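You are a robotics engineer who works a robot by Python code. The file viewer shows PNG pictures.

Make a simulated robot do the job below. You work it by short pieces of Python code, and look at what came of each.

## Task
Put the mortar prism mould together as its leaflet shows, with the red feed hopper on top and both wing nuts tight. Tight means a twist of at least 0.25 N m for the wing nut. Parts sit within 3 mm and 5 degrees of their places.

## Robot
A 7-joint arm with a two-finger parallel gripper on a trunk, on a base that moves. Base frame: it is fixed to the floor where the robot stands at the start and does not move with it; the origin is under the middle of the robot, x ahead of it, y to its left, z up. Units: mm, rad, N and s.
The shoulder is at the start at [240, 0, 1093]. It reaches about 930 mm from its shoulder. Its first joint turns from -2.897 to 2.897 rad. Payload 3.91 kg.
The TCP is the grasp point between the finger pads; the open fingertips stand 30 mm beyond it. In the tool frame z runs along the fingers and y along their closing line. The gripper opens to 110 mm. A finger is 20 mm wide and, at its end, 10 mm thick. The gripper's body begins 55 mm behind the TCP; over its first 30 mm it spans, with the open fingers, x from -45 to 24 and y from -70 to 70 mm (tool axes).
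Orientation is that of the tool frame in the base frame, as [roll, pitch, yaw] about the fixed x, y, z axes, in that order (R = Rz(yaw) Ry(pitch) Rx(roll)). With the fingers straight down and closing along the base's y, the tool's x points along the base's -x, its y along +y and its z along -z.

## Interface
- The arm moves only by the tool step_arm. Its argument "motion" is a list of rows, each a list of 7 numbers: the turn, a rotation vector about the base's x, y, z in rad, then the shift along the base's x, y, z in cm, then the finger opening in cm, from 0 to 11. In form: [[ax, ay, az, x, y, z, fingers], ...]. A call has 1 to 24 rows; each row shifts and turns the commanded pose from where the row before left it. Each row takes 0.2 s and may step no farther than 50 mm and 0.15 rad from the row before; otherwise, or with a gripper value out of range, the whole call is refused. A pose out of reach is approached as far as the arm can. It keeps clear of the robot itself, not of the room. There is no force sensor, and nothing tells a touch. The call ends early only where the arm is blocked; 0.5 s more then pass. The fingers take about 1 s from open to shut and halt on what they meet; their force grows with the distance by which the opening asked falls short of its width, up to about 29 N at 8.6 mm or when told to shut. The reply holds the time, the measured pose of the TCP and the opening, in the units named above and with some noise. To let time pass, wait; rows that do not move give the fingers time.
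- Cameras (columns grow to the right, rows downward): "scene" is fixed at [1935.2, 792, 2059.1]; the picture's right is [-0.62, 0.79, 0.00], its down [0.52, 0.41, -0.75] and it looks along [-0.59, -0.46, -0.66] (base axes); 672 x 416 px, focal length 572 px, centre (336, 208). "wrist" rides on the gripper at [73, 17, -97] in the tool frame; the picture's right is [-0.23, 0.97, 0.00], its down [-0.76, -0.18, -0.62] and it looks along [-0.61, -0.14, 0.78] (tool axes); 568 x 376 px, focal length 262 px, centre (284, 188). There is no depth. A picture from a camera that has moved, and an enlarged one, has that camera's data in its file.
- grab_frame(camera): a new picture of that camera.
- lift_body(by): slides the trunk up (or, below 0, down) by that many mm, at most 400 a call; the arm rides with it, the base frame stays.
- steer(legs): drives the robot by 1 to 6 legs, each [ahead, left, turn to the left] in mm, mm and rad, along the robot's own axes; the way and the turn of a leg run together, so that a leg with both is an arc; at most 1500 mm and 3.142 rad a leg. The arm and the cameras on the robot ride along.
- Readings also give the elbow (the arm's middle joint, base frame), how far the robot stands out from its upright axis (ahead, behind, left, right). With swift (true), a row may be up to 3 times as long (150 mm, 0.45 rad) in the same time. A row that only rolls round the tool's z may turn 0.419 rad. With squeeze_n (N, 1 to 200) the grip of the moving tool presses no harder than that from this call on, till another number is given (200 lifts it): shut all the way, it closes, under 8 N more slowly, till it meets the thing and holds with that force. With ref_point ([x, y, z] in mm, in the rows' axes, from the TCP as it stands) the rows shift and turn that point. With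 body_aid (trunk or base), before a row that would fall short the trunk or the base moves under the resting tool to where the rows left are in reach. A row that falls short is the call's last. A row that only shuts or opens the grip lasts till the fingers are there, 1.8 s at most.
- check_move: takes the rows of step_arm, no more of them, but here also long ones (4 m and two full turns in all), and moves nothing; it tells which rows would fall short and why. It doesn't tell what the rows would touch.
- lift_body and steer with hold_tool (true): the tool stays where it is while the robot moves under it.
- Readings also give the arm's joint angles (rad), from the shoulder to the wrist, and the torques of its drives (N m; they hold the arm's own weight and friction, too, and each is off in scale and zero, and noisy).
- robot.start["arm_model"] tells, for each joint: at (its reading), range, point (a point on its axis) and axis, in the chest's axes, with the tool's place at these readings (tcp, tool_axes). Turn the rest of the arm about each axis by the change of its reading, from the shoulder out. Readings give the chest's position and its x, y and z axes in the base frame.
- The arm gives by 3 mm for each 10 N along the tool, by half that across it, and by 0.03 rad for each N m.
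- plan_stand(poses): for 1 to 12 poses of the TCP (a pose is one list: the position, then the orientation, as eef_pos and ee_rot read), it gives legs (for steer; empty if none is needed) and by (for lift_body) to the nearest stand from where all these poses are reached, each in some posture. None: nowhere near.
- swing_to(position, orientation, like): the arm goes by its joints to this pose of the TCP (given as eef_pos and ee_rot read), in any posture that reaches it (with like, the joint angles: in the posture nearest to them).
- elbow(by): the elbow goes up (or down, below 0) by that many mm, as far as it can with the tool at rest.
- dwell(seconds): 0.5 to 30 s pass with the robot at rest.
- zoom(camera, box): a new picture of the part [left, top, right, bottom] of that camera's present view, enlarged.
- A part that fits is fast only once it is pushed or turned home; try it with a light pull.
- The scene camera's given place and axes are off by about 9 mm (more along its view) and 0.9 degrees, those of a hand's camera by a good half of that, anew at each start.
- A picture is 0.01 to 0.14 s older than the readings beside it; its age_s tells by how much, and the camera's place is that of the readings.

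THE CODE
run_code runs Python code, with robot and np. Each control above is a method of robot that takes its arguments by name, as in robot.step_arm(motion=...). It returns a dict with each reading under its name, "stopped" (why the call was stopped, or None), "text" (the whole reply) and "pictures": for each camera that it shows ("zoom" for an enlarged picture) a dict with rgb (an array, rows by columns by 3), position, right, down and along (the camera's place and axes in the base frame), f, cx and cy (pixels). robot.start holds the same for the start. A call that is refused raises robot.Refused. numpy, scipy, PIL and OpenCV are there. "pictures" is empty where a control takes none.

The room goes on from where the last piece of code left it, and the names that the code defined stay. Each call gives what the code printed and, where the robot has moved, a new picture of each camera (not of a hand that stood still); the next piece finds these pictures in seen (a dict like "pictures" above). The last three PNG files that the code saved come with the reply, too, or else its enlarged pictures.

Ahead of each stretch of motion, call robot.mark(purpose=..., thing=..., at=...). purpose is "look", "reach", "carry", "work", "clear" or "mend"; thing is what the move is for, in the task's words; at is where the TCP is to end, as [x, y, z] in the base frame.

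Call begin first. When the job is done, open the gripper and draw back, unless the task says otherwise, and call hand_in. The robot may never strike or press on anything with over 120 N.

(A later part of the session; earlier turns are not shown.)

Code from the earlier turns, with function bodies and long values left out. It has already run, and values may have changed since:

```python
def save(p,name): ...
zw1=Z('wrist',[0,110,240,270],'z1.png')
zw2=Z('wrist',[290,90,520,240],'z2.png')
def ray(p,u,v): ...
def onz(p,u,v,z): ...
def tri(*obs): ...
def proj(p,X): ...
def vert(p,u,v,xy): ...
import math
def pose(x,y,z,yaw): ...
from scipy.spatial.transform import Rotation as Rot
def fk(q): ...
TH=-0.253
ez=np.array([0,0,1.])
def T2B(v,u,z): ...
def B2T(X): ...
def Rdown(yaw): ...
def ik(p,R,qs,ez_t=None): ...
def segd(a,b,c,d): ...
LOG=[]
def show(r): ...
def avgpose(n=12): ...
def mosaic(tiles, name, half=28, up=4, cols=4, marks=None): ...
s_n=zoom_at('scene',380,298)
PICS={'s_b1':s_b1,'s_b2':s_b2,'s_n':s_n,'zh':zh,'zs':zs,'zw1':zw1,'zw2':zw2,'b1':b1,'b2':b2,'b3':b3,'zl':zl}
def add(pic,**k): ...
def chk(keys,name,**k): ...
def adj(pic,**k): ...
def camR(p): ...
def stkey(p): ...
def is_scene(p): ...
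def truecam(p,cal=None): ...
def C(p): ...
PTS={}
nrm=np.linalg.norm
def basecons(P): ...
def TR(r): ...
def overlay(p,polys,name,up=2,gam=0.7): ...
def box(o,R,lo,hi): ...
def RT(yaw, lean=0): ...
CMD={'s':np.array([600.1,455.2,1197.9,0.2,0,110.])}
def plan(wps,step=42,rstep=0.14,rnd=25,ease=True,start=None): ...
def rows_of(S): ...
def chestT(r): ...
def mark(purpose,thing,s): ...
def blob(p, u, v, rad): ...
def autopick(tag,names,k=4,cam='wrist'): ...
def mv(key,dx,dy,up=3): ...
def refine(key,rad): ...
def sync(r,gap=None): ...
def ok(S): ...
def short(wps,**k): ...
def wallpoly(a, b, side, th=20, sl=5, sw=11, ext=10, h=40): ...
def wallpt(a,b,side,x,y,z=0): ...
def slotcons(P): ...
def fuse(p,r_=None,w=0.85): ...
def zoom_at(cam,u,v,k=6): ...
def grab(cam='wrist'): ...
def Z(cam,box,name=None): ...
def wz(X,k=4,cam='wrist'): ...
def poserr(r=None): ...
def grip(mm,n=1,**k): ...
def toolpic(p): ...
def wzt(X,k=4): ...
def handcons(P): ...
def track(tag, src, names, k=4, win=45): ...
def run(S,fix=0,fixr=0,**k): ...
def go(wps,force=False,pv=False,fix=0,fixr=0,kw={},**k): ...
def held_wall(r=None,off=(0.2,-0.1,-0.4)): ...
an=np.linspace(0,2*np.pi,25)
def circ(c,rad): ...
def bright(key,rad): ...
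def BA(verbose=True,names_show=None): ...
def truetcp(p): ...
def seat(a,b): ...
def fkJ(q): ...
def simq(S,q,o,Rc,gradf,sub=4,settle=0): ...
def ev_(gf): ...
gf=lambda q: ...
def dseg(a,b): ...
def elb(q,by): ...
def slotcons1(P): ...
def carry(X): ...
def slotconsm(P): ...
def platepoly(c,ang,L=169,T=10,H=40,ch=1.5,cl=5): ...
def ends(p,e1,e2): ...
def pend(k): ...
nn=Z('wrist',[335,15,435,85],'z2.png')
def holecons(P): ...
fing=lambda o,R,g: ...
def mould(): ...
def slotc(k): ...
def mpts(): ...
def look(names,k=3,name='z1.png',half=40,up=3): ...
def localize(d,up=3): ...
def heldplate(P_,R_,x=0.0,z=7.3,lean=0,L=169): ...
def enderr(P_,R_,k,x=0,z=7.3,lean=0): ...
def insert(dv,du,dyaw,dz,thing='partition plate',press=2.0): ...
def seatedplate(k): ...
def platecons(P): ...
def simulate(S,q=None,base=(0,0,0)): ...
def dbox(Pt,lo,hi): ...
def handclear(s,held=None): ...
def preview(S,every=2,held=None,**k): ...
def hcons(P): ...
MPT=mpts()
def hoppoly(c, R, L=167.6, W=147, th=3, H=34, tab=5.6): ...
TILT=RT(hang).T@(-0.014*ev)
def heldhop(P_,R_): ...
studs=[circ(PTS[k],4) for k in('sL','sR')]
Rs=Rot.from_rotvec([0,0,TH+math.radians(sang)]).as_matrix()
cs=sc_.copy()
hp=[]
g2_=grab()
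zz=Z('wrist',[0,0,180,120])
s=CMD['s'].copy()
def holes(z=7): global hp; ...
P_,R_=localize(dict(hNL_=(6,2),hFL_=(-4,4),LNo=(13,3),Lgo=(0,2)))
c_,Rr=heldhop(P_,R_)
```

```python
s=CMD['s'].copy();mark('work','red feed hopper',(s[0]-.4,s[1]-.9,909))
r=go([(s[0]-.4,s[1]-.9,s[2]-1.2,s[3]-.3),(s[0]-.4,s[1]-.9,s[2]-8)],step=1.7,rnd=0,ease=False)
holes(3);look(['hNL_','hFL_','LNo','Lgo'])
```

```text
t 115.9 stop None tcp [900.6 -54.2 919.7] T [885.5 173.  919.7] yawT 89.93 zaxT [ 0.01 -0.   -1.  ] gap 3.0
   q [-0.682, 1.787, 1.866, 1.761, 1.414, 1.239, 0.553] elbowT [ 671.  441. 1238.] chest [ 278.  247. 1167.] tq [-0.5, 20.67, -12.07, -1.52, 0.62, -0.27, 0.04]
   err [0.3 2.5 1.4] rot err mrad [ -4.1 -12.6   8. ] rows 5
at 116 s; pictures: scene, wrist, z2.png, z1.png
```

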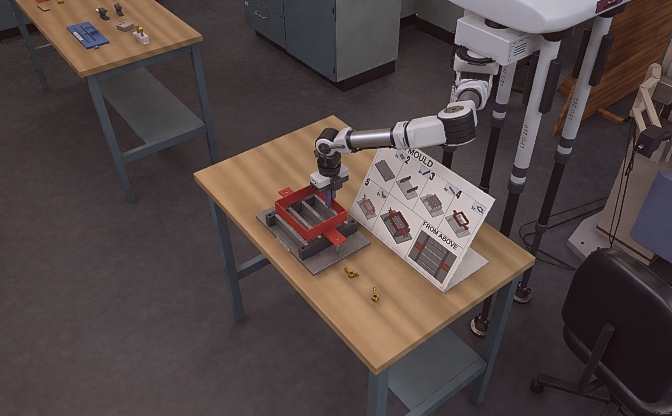

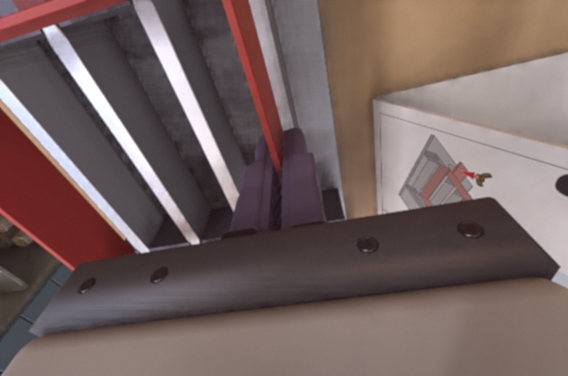

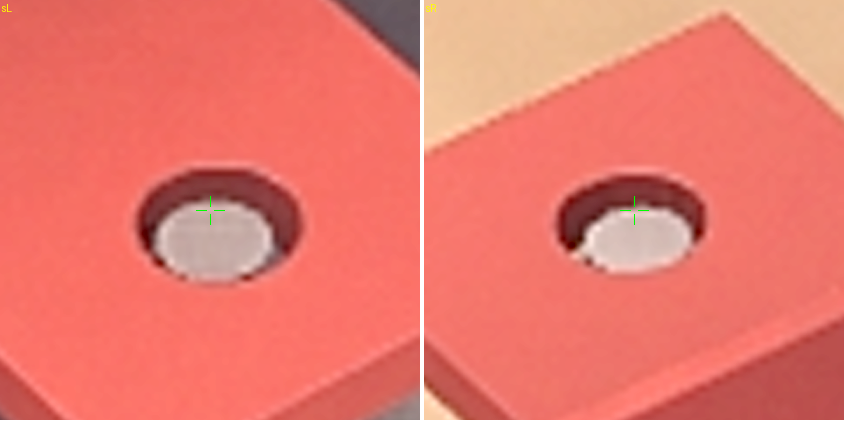

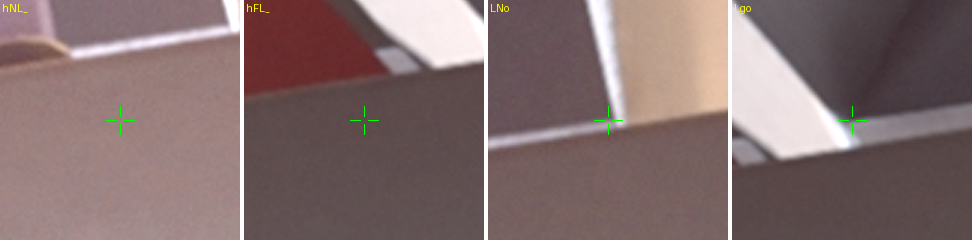

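```python
s=CMD['s'].copy()
S=plan([(s[0],s[1],906.3)],step=3,ease=False);rows=np.array(rows_of(S));tv=-(RT(s[3])@TILT)
rows[-2,:3]+=tv/2;rows[-1,:3]+=tv/2
r=robot.step_arm(motion=rows.tolist());CMD['s']=S[-1].copy();show(r);print(B2T(poserr()[0]),B2T(poserr()[1])*1000)
sv=zoom_at('scene',312,215);overlay(sv,hoppoly(cs,Rs),'z3.png')
```

```text
t 117.2 stop None tcp [900.6 -54.1 910.6] T [885.5 173.1 910.6] yawT 89.76 zaxT [ 0.  0. -1.] gap 3.0
   q [-0.672, 1.772, 1.88, 1.751, 1.422, 1.234, 0.559] elbowT [ 676.  443. 1230.] chest [ 277.  247. 1167.] tq [0.64, 19.47, -10.4, -0.77, 0.41, -0.36, -0.01]
[0.24 2.56 4.3 ] [ 0.98 -3.6   5.01]
at 117 s; pictures: scene, wrist, z3.png
```

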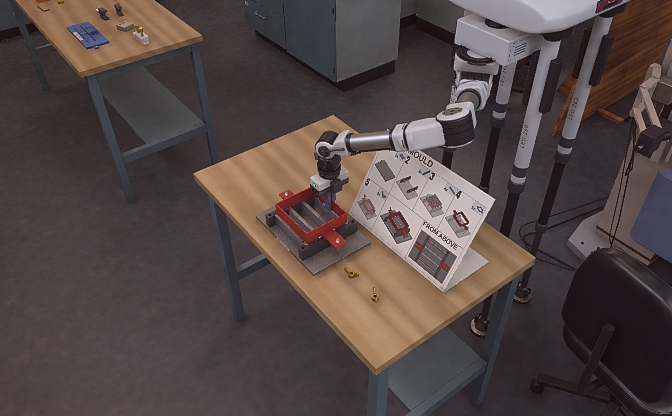

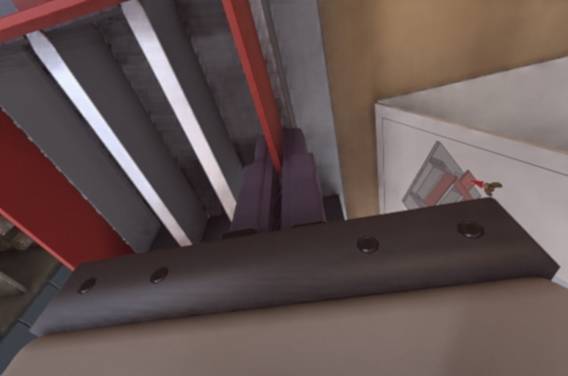

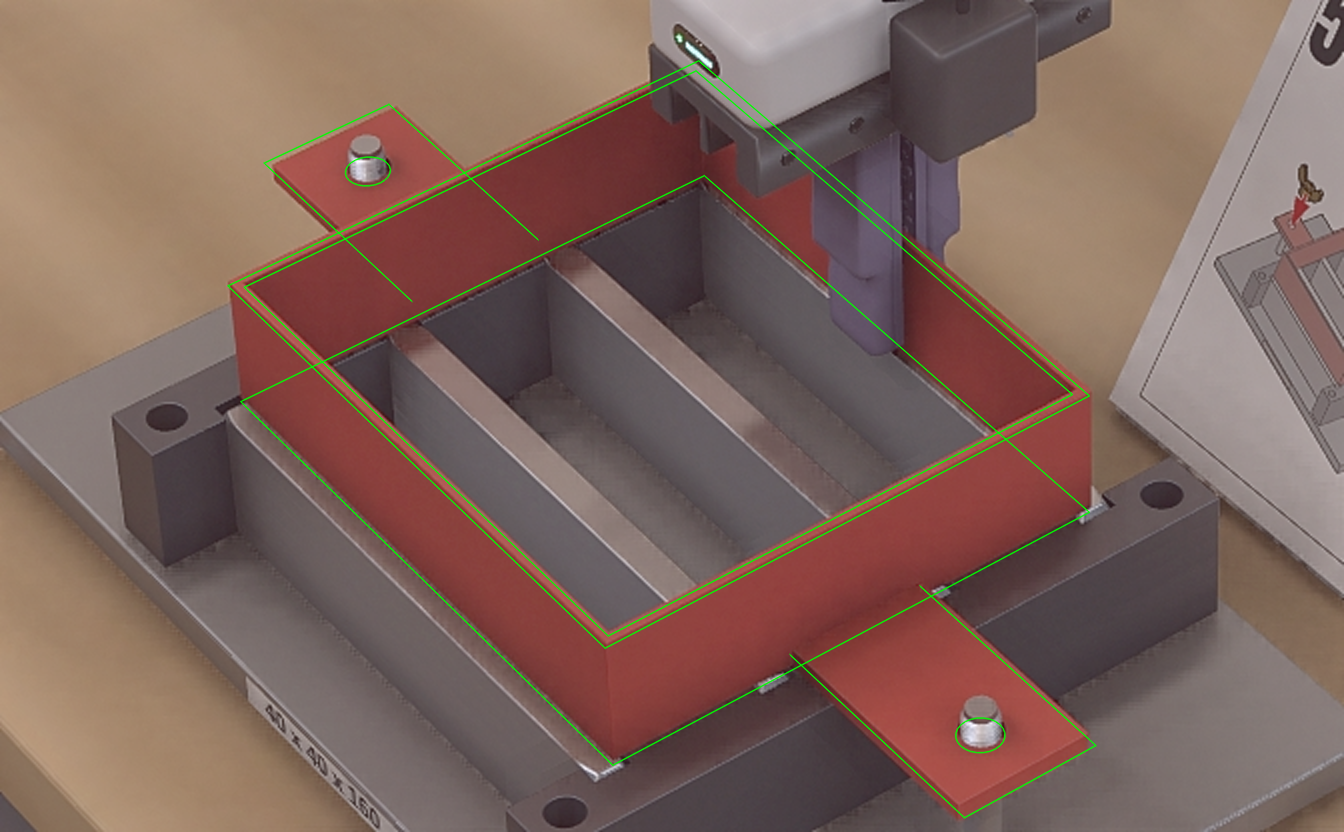

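```python
ZTAB=PTS['w1n'][2]-40
print('table',ZTAB,'n1',B2T(PTS['n1']),'n2',B2T(PTS['n2']))
def nutpoly(c,ang,R=None,rb=10.3,rt=8.6,h=12,rh=5.3,prof=((9,2),(19,6),(25,15),(24,24),(20,24),(8.6,12))):
    # c: centre of hub top
    R=Rot.from_rotvec([0,0,TH+math.radians(ang)]).as_matrix() if R is None else R
    cir=lambda r_,z:np.array([c+R@[r_*math.cos(t),r_*math.sin(t),z] for t in an])
    out=[cir(rt,0),cir(rh,0),cir(rb,-h)]
    for s_ in(1,-1): out.append(np.array([c+R@[s_*x,0,z-h] for x,z in prof]))
    return out
# wing tip tops of nut 2 and nut 1
t2a=tri((C(nn),149,193),(C(PICS['o_n2']),202,159),(C(s_n),314,214));t2b=tri((C(nn),412,269),(C(PICS['o_n2']),440,234),(C(s_n),302,143))
print(B2T(t2a[0]-PTS['n2']),t2a[1],B2T(t2b[0]-PTS['n2']),t2b[1])
t1a=tri((C(PICS['i_n1']),343,245),(C(s_n),202,57));t1b=tri((C(PICS['i_n1']),524,150),(C(s_n),128,23))
print(B2T(t1a[0]-PTS['n1']),t1a[1],B2T(t1b[0]-PTS['n1']),t1b[1])
d=B2T(t2a[0]-t2b[0]);NA2=math.degrees(math.atan2(d[1],d[0]));d=B2T(t1a[0]-t1b[0]);NA1=math.degrees(math.atan2(d[1],d[0]));print(NA1,NA2)
save(PICS['i_n1'],'z3.png')
overlay(nn,nutpoly(PTS['n2'],NA2),'z1.png');overlay(s_n,nutpoly(PTS['n2'],NA2)+nutpoly(PTS['n1'],NA1),'z2.png')
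```

```text
table 820.1474362378591 n1 [976.44 395.24 832.54] n2 [978.12 502.02 832.55]
[11.31 17.38 12.72] [0.1, 0.2, 0.0] [ -8.52 -14.27  17.39] [0.1, 0.7, 0.6]
[-0.07  0.87 -0.04] [17.1, 17.1] [ 0.02 -2.38 26.2 ] [16.3, 16.3]
91.62815534167194 57.927429950648786
at 117 s; pictures: z3.png, z1.png, z2.png
```

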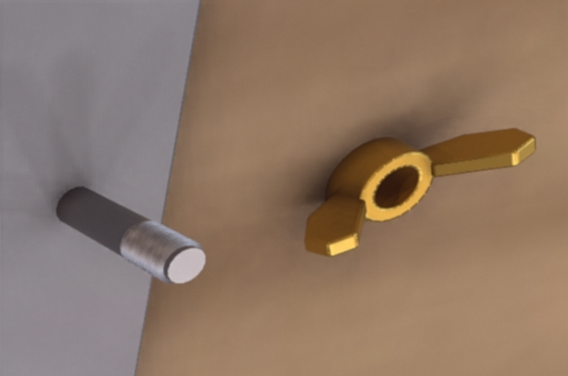

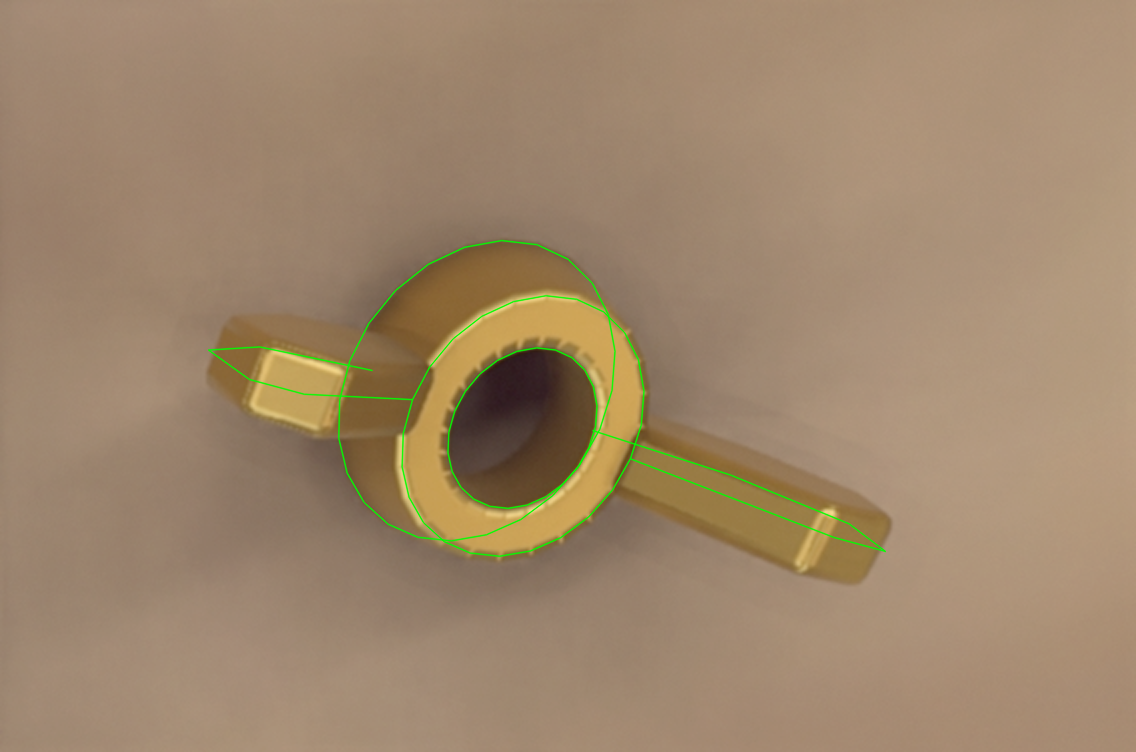

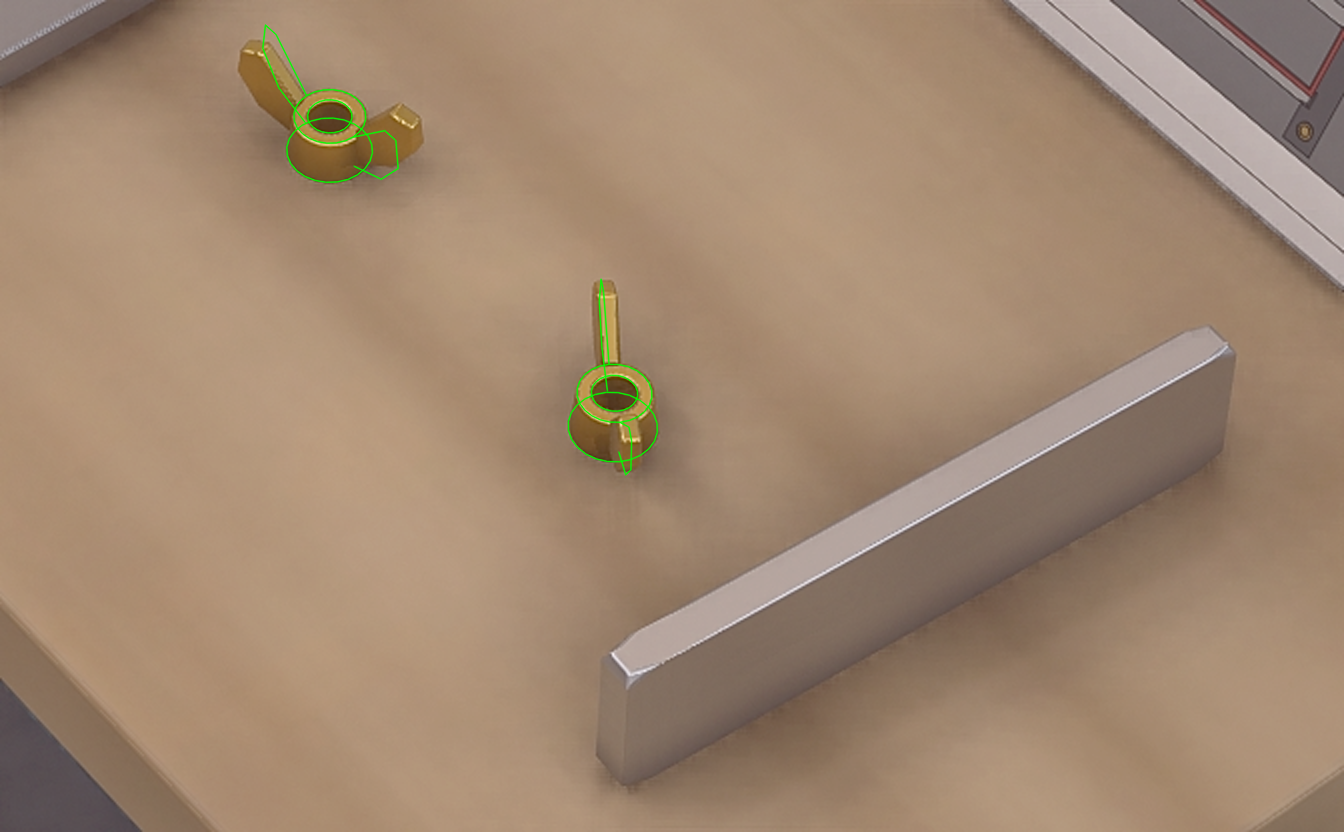

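```python
t1a=tri((C(PICS['i_n1']),524,150),(C(s_n),202,57));t1b=tri((C(PICS['i_n1']),343,245),(C(s_n),128,23))
print(B2T(t1a[0]-PTS['n1']),t1a[1],B2T(t1b[0]-PTS['n1']),t1b[1]);d=B2T(t1a[0]-t1b[0]);NA1=math.degrees(math.atan2(d[1],d[0]));print(NA1)
n1=B2T(PTS['n1']);s=CMD['s'].copy()
S=plan([(s[0],s[1],962,s[3]+8,0,16),(945,300,975,200,0,30),(n1[0],n1[1]-2,945,NA1+172,0,36),(n1[0],n1[1]-2,900,NA1+180,0,36)],rnd=20,rstep=.147,start=[*s[:5],16])
q=preview(S,4);print(ok(S));preview(plan([(n1[0],n1[1]-2,852)],start=S[-1],step=20),0,q=q)
mark('clear','red feed hopper',(s[0],s[1],962))
r=grip(16)
mark('reach','wing nut',(n1[0],n1[1],852))
if 'every' in ok(S): r=run(S)
```

```text
[-7.22 19.22 12.67] [0.2, 0.2] [  7.17 -19.47  12.85] [0.0, 0.0]
110.40171852255907
0 [885. 171. 929.  93.   0.  16.] [-0.68  1.8   1.85  1.75  1.38  1.26  0.52] elb [ 672.  443. 1237.] leaf 82 107 74
4 [901. 205. 966. 125.   0.  20.] [-0.74  1.85  1.81  1.71  1.32  1.31  0.06] elb [ 656.  458. 1256.] leaf 101 125 104
8 [920. 247. 970. 158.   0.  24.] [-0.78  1.85  1.81  1.63  1.3   1.32 -0.39] elb [ 647.  470. 1255.] leaf 101 124 129
12 [940. 288. 974. 191.   0.  29.] [-0.81  1.85  1.83  1.54  1.28  1.33 -0.85] elb [ 641.  477. 1254.] leaf 100 124 153
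16 [954. 327. 966. 223.   0.  32.] [-0.82  1.84  1.86  1.46  1.26  1.32 -1.31] elb [ 637.  483. 1251.] leaf 96 119 150
20 [966. 364. 955. 256.   0.  34.] [-0.83  1.83  1.92  1.37  1.23  1.29 -1.78] elb [ 637.  485. 1247.] leaf 91 115 151
24 [976. 393. 916. 287.   0.  36.] [-0.81  1.79  2.01  1.28  1.22  1.23 -2.23] elb [ 643.  483. 1229.] leaf 73 97 140
26 [976. 393. 900. 290.   0.  36.] [-0.8   1.77  2.03  1.28  1.23  1.21 -2.29] elb [ 646.  482. 1221.] leaf 64 88 133
min clearance up/fore/hand [64, 88, 74] end q [-0.8   1.77  2.03  1.28  1.23  1.21 -2.29] elb [ 646.  482. 1221.]
every row is in reach
min clearance up/fore/hand [34, 60, 123] end q [-0.78  1.69  2.06  1.24  1.28  1.16 -2.29] elb [ 652.  480. 1192.]
t 118.2 stop None tcp [900.3 -55.1 908. ] T [885.4 172.  908. ] yawT 89.76 zaxT [ 0.  0. -1.] gap 16.0
   q [-0.67, 1.768, 1.883, 1.747, 1.424, 1.232, 0.559] elbowT [ 675.  444. 1228.] chest [ 278.  247. 1167.] tq [-0.32, 17.68, -8.58, -0.38, 0.16, 0.08, 0.03]
t 124.7 stop None tcp [1043.2  136.8  941. ] T [975.7 393.6 941. ] yawT 281.13 zaxT [ 0.  0. -1.] gap 36.1
   q [-0.784, 1.901, 2.101, 1.302, 1.079, 1.182, -2.089] elbowT [ 645.  473. 1269.] chest [ 277.  246. 1166.] tq [-0.03, 21.22, -7.14, -2.8, 0.22, 0.05, 0.03]
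t 125.7 stop None tcp [1043.6  137.9  899.9] T [975.9 394.7 899.9] yawT 290.75 zaxT [ 0.  0. -1.] gap 36.1
   q [-0.759, 1.85, 2.159, 1.281, 1.093, 1.122, -2.255] elbowT [ 652.  472. 1248.] chest [ 277.  246. 1166.] tq [-0.76, 22.19, -7.03, -2.5, 0.19, 0.07, 0.11]
   err [-0.6  1.5 -0.1] rot err mrad [ 1.1 -0.   6.1] rows 26
at 126 s; pictures: scene, wrist
```

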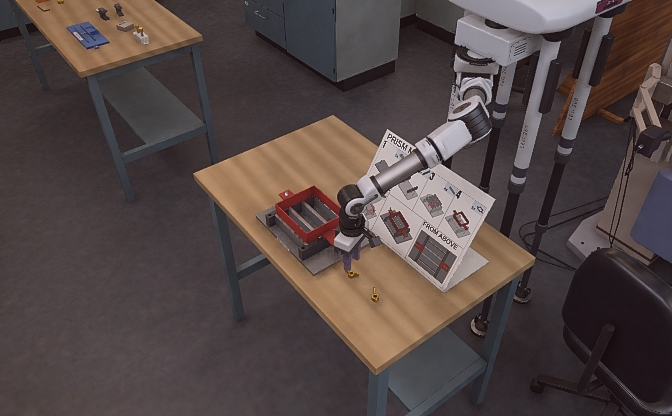

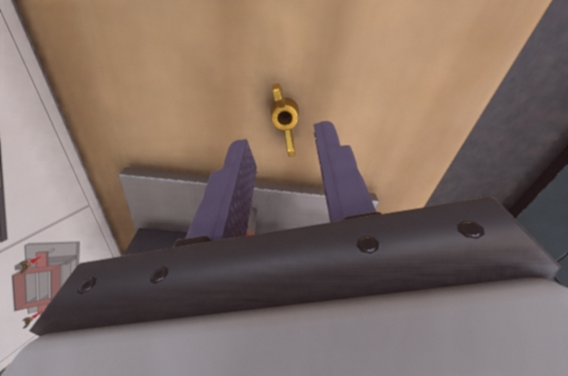

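```python
fz=Z('wrist',[220,75,362,169]);overlay(fz,nutpoly(PTS['n1'],NA1),'z1.png',up=2)
tp_=toolpic(fz);L={}
tl=[]
for lab,pic,g in (('now',tp_,36.1),('zw2',toolpic(zw2),109.9),('zw1',toolpic(zw1),109.9)):
    for sy in ((1,-1) if lab=='now' else ((1,) if lab=='zw2' else (-1,))):
        for sx in (1,-1):
            X=np.array([sx*10,sy*g/2,30.]);uv=proj(C(pic),X);tl.append((f'{lab} x{sx} y{sy}',pic,*uv))
mosaic(tl,'z2.png',half=24,up=5,cols=4)
look(['n1'],k=4,name='z3.png',half=50)
```

```text
at 126 s; pictures: z1.png, z2.png, z3.png
```

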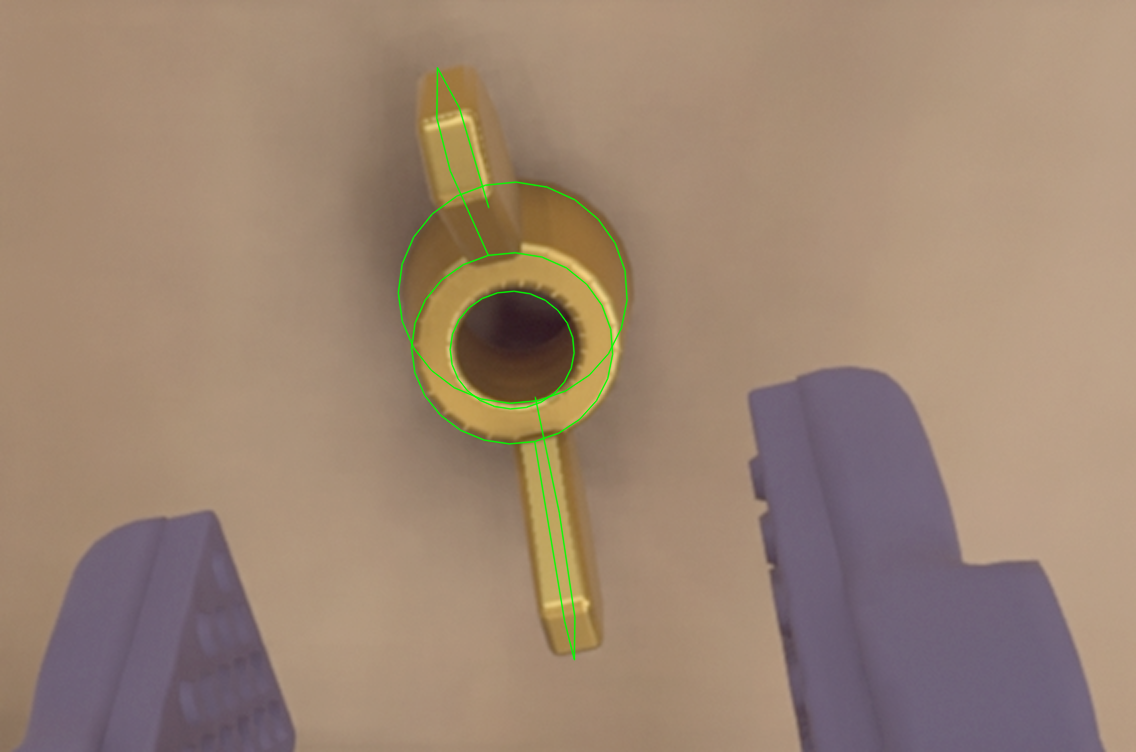

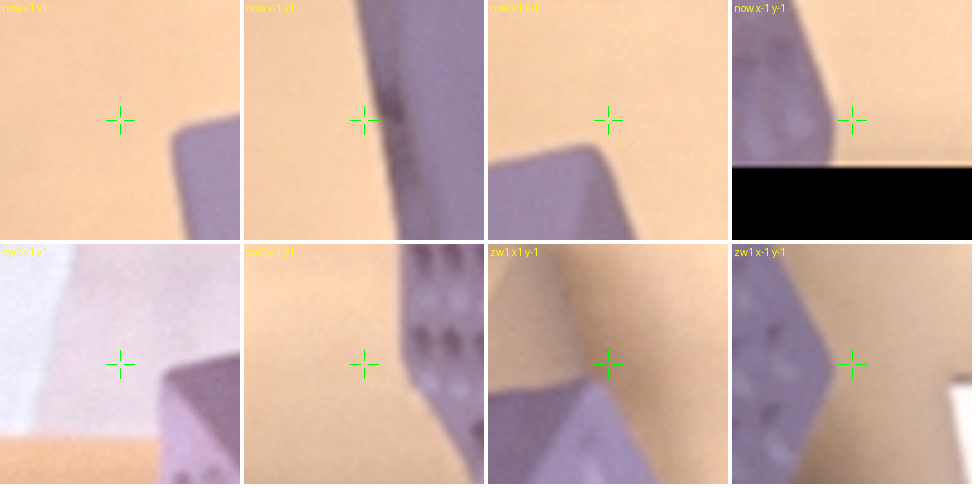

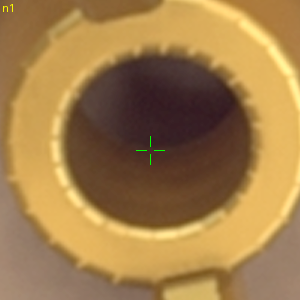

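```python
T_={t[0]:t for t in tl}
def shifted(lab,d,dy):
    _,pic,u,v=T_[lab];c=C(pic);c=dict(c);c['position']=c['position']-np.array([0,dy,0]);return c,u+d[0]/5,v+d[1]/5
for a_,b_,da,db,sy in (('now x1 y1','zw2 x1 y1',(50,10),(41,9),1),('now x1 y-1','zw1 x1 y-1',(-9,23),(-8,14),-1),('now x-1 y-1','zw1 x-1 y-1',(-16,6),(-15,7),-1)):
    print(a_,tri(shifted(a_,da,sy*36.1/2),shifted(b_,db,sy*109.9/2)))
P_,R_=localize(dict(n1=(7,-9)))
print('nut in tool',R_.T@(PTS['n1']-P_))
```

```text
now x1 y1 (array([ 9.96,  1.25, 28.6 ]), [0.1, 0.1])
now x1 y-1 (array([ 9.83, -0.2 , 29.02]), [0.0, 0.0])
now x-1 y-1 (array([-9.26, -0.13, 28.53]), [0.1, 0.1])
res [-0.1  0.1 -0.5 -0.4  0.2 -0.1  0.1 -0. ]
true tcp [975.65 394.43 900.27] off [-0.79  1.19  0.27] rot [ 0.78 -0.2   6.32]
nut in tool [ 0.43  1.   67.72]
at 126 s; pictures: none, as the robot has not moved
```

```python
s=CMD['s'].copy();dxy=B2T(R_@[.13,.5,0])
r=go([(s[0]+dxy[0],s[1]+dxy[1],851.3,s[3]-.2,0,30)],step=18)
r=grip(0)
def nut_in_hand(name='z1.png',z=19,x=.3,y=.5):
    p=toolpic(Z('wrist',[210,85,352,215]));overlay(p,nutpoly(np.array([x,y,z]),0,R=np.diag([1,-1,-1.])),name);return p
a1=nut_in_hand('z1.png')
sl=B2T(PTS['sL'])
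if 17<r['finger_gap']<23:
    mark('carry','wing nut',(sl[0],sl[1],921))
    r=go([(s[0],s[1],915),(sl[0]+3,sl[1]+15,950,305),(sl[0]+.5,sl[1]-1.2,940,310)],step=32,rnd=14,pv=True)
    a2=nut_in_hand('z2.png')
```

```text
t 126.7 stop None tcp [1043.8  136.1  851.5] T [976.5 393.  851.5] yawT 290.75 zaxT [-0.  0. -1.] gap 30.7
   q [-0.733, 1.77, 2.201, 1.241, 1.129, 1.068, -2.255] elbowT [ 661.  468. 1217.] chest [ 277.  246. 1166.] tq [0.14, 21.75, -6.67, -2.96, 0.22, 0.06, 0.05]
   err [-0.4 -0.5  0.2] rot err mrad [0.4 1.8 9.6] rows 4
t 127.5 stop None tcp [1043.9  136.1  851.4] T [976.6 393.1 851.4] yawT 290.29 zaxT [-0.  0. -1.] gap 19.4
   q [-0.733, 1.77, 2.199, 1.239, 1.129, 1.068, -2.246] elbowT [ 661.  468. 1217.] chest [ 277.  246. 1166.] tq [-0.24, 22.06, -7.01, -2.51, 0.14, 0.12, 0.04]
0 [977. 393. 866. 290.   0.   0.] [-0.75  1.77  2.15  1.25  1.16  1.11 -2.26] elb [ 655.  471. 1218.] leaf 59 85 131
2 [974. 384. 917. 292.   0.   0.] [-0.78  1.84  2.07  1.31  1.15  1.19 -2.32] elb [ 646.  475. 1244.] leaf 86 110 150
4 [965. 337. 942. 302.   0.   0.] [-0.76  1.9   2.04  1.4   1.13  1.19 -2.61] elb [ 648.  464. 1267.] leaf 109 132 153
6 [959. 307. 940. 310.   0.   0.] [-0.72  1.93  2.07  1.45  1.12  1.16 -2.8 ] elb [ 654.  452. 1274.] leaf 116 139 147
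7 [959. 307. 940. 310.   0.   0.] [-0.72  1.93  2.07  1.45  1.11  1.16 -2.8 ] elb [ 654.  451. 1275.] leaf 116 139 147
min clearance up/fore/hand [59, 85, 131] end q [-0.72  1.93  2.07  1.45  1.11  1.16 -2.8 ] elb [ 654.  451. 1275.]
t 129.3 stop None tcp [1006.4   59.4  941.2] T [959.5 309.4 941.2] yawT 310.23 zaxT [ 0.  0. -1.] gap 19.4
   q [-0.707, 1.946, 2.098, 1.449, 1.094, 1.14, -2.801] elbowT [ 655.  448. 1283.] chest [ 277.  247. 1167.] tq [-0.43, 20.82, -7.2, -3.22, 0.24, 0.21, 0.03]
   err [0.2 2.1 1.2] rot err mrad [ 4.5 -2.2  4.1] rows 7
at 129 s; pictures: scene, wrist, z1.png, z2.png
```

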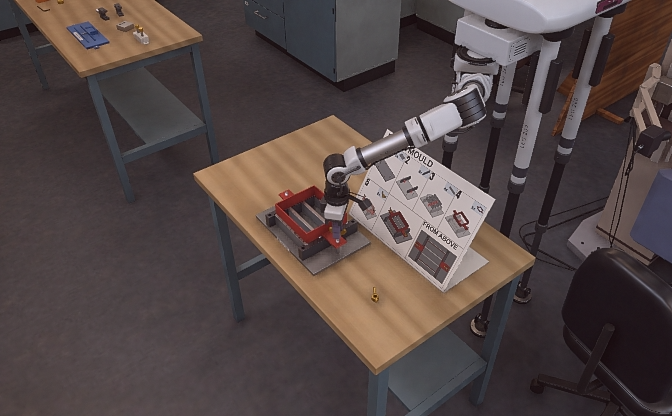

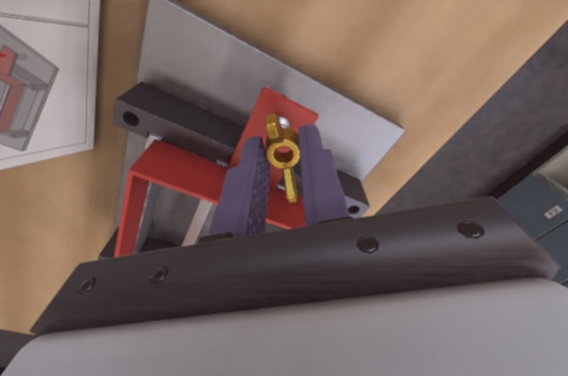

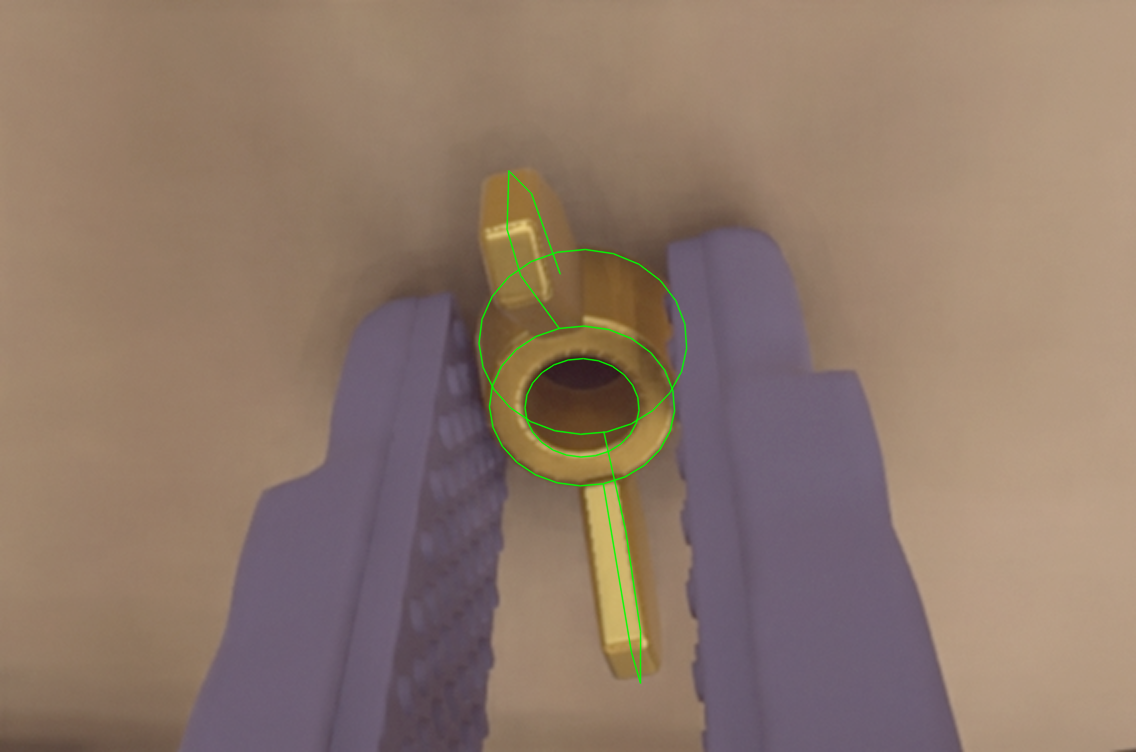

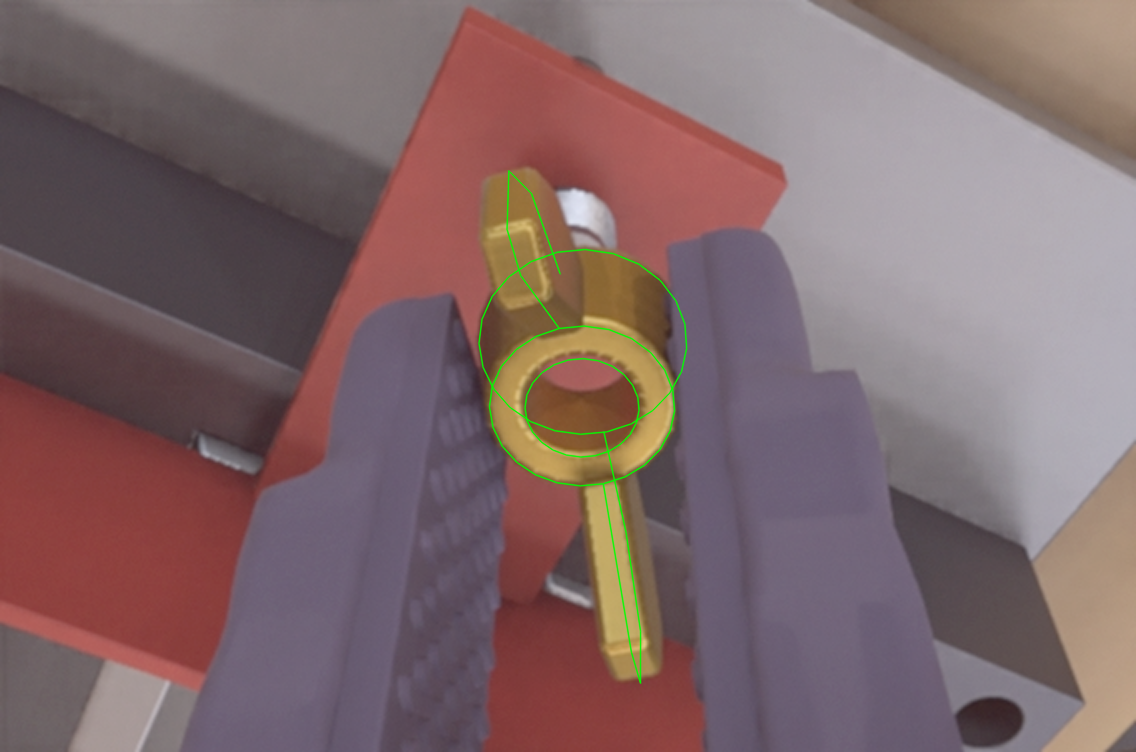

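```python
MPT['LFb']=wallpt(PTS['hNL_'],PTS['hFL_'],-1,102,-10);MPT['LNb']=wallpt(PTS['hNL_'],PTS['hFL_'],-1,-102,-10);MPT['bFL']=PTS['bFL']
look(['hNL_','hFL_','LNb','LFb','bFL','LNo'],half=45)
sv=zoom_at('scene',335,232);P_,R_=TR(LOG[-1]);NIH=np.array([.6,.55,19.])
overlay(sv,nutpoly(P_+R_@NIH,0,R=R_@np.diag([1,-1,-1.]))+studs,'z2.png')
```

```text
at 129 s; pictures: z1.png, z2.png
```

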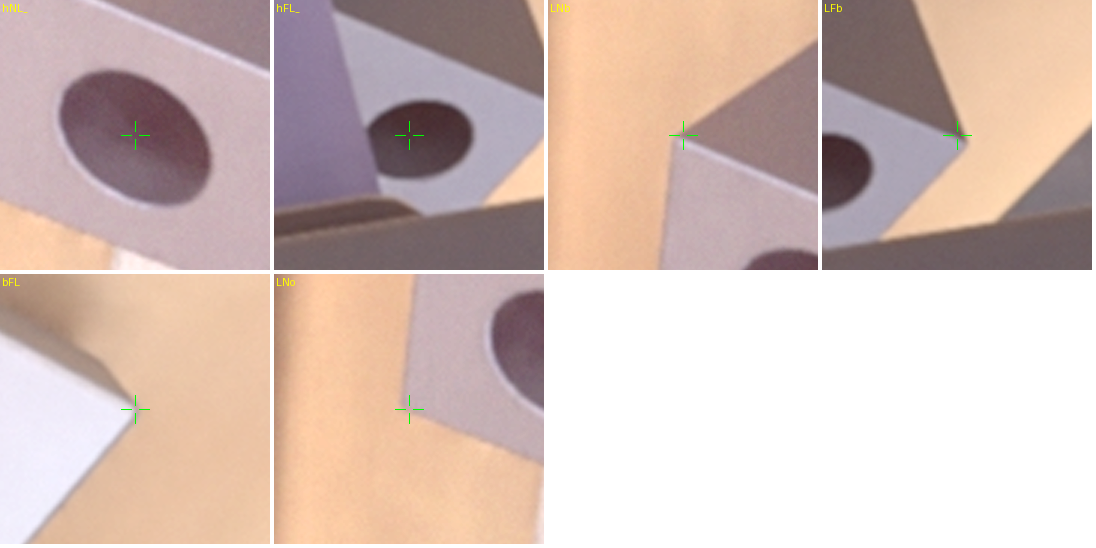

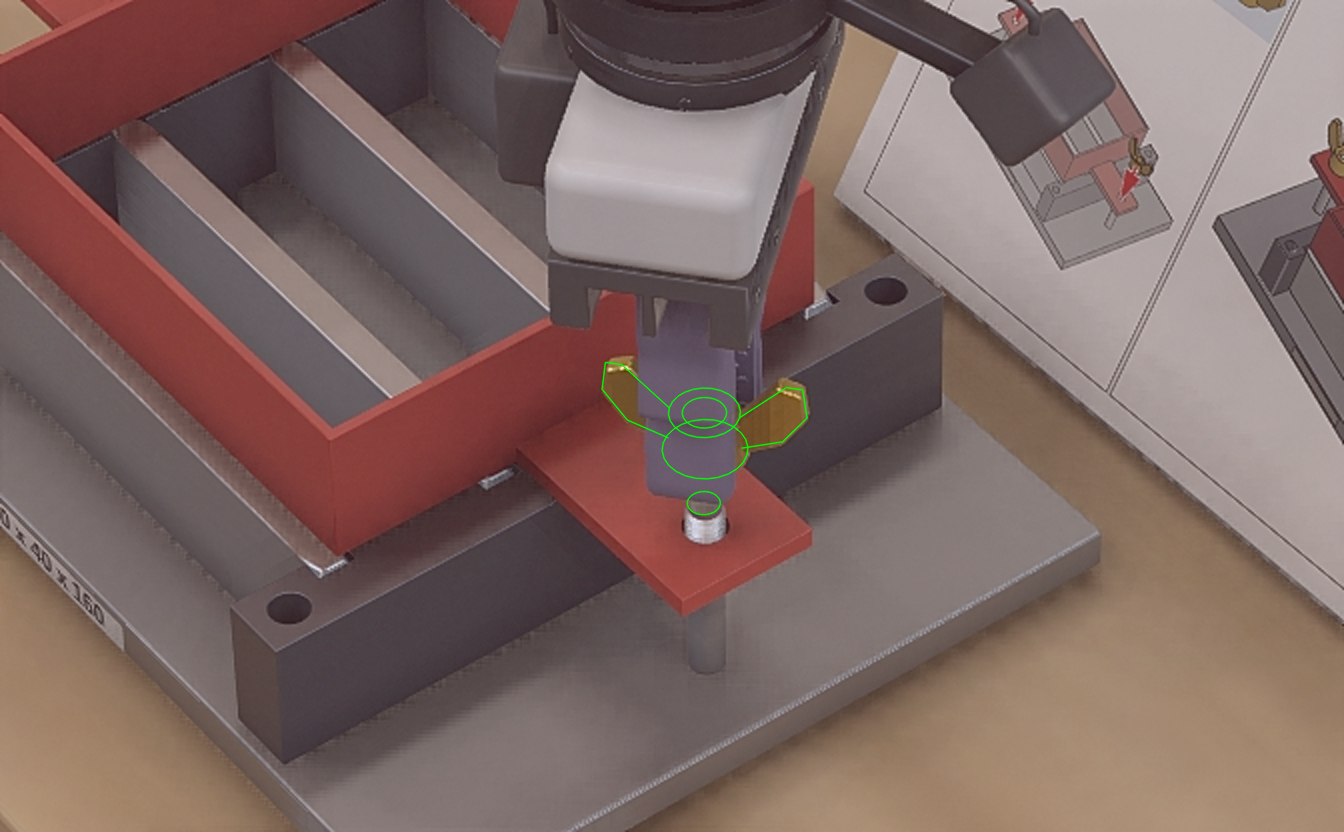

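```python
P_,R_=localize(dict(hNL_=(0,4),hFL_=(10,5),LNb=(-9,2),LFb=(12,9),bFL=(4,3),LNo=(-8,-1)))
e=B2T(P_+R_@(NIH+[0,0,12])-PTS['sL']);print('nut bottom - stud top',e)
s=CMD['s'].copy()
r=go([(s[0]-e[0],s[1]-e[1],s[2]-e[2]+8),(s[0]-e[0],s[1]-e[1],s[2]-e[2]+2)],step=7,rnd=0,ease=False)
look(['hNL_','hFL_','LNb','LFb','bFL','LNo'])
```

```text
res [-1.2 -0.5 -1.   0.3  1.  -0.2 -1.3 -0.9  1.3 -0.2  0.8  1.  -0.3 -0.5 -1.6  0.4 -0.  -0. ]
true tcp [959.41 308.86 939.88] off [ 0.11  1.56 -0.12] rot [ 5.27 -1.8   4.48]
nut bottom - stud top [ 0.7   1.34 18.8 ]
t 130.3 stop None tcp [1005.5   58.2  922.8] T [958.9 308.  922.8] yawT 310.18 zaxT [ 0.  0. -1.] gap 19.4
   q [-0.7, 1.922, 2.117, 1.447, 1.114, 1.115, -2.808] elbowT [ 660.  447. 1272.] chest [ 277.  247. 1167.] tq [-0.26, 20.36, -7.34, -2.29, 0.18, 0.07, 0.03]
   err [ 0.3  2.1 -0.4] rot err mrad [ 4.5 -2.2  3.1] rows 3
at 130 s; pictures: scene, wrist, z1.png
```

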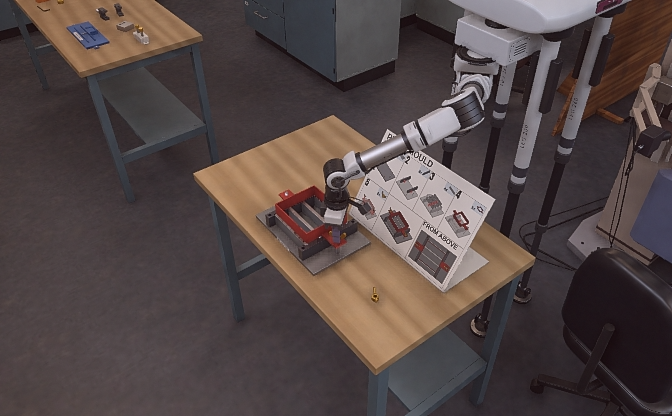

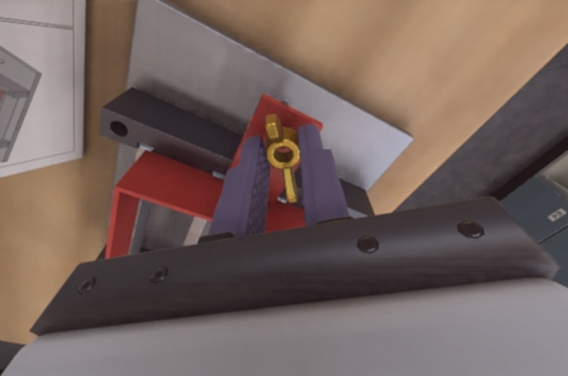

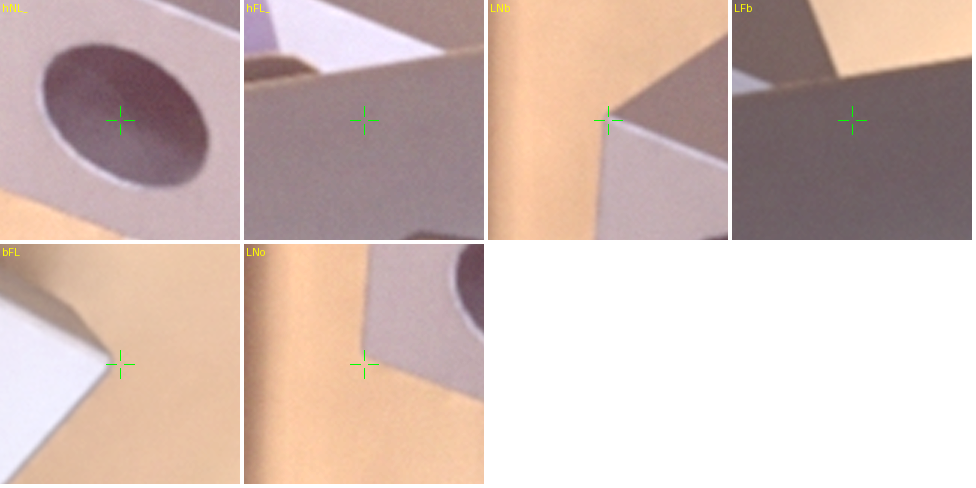

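```python
P_,R_=localize(dict(hNL_=(4,-4),LNb=(-3,-5),bFL=(-6,-2),LNo=(-3,-9)))
e=B2T(P_+R_@(NIH+[0,0,12])-PTS['sL']);print('nut bottom - stud top',e)
s=CMD['s'].copy()
if nrm(e[:2])<1.2:
    mark('work','wing nut',(s[0],s[1],s[2]-e[2]-9))
    r=go([(s[0]-e[0],s[1]-e[1],s[2]-e[2]-3.5)],step=2,ease=False)
    a3=nut_in_hand('z2.png');look(['hNL_','LNb','bFL','LNo'])
    sv=zoom_at('scene',335,232);P_,R_=TR(LOG[-1]);overlay(sv,nutpoly(PTS['sL']+12*ez,130),'z3.png')
```

```text
res [-1.4 -0.4  0.6 -0.1  0.4 -0.3  0.6  1.   0.3 -0.1  0.7 -0.1  0.   0.4]
true tcp [959.37 307.9  923.24] off [0.77 1.94 0.04] rot [ 4.46 -2.32  3.74]
nut bottom - stud top [0.67 0.36 2.16]
t 131.2 stop None tcp [1005.5   58.1  919.6] T [958.9 307.9 919.6] yawT 310.18 zaxT [ 0.01  0.   -1.  ] gap 19.3
   q [-0.696, 1.916, 2.122, 1.449, 1.119, 1.107, -2.812] elbowT [ 658.  447. 1271.] chest [ 277.  247. 1167.] tq [0.04, 19.44, -7.55, -2.07, -0.16, 0.35, 0.06]
   err [1.  2.3 2.1] rot err mrad [ 4.2 -5.   3.1] rows 3
at 131 s; pictures: scene, wrist, z2.png, z1.png, z3.png
```

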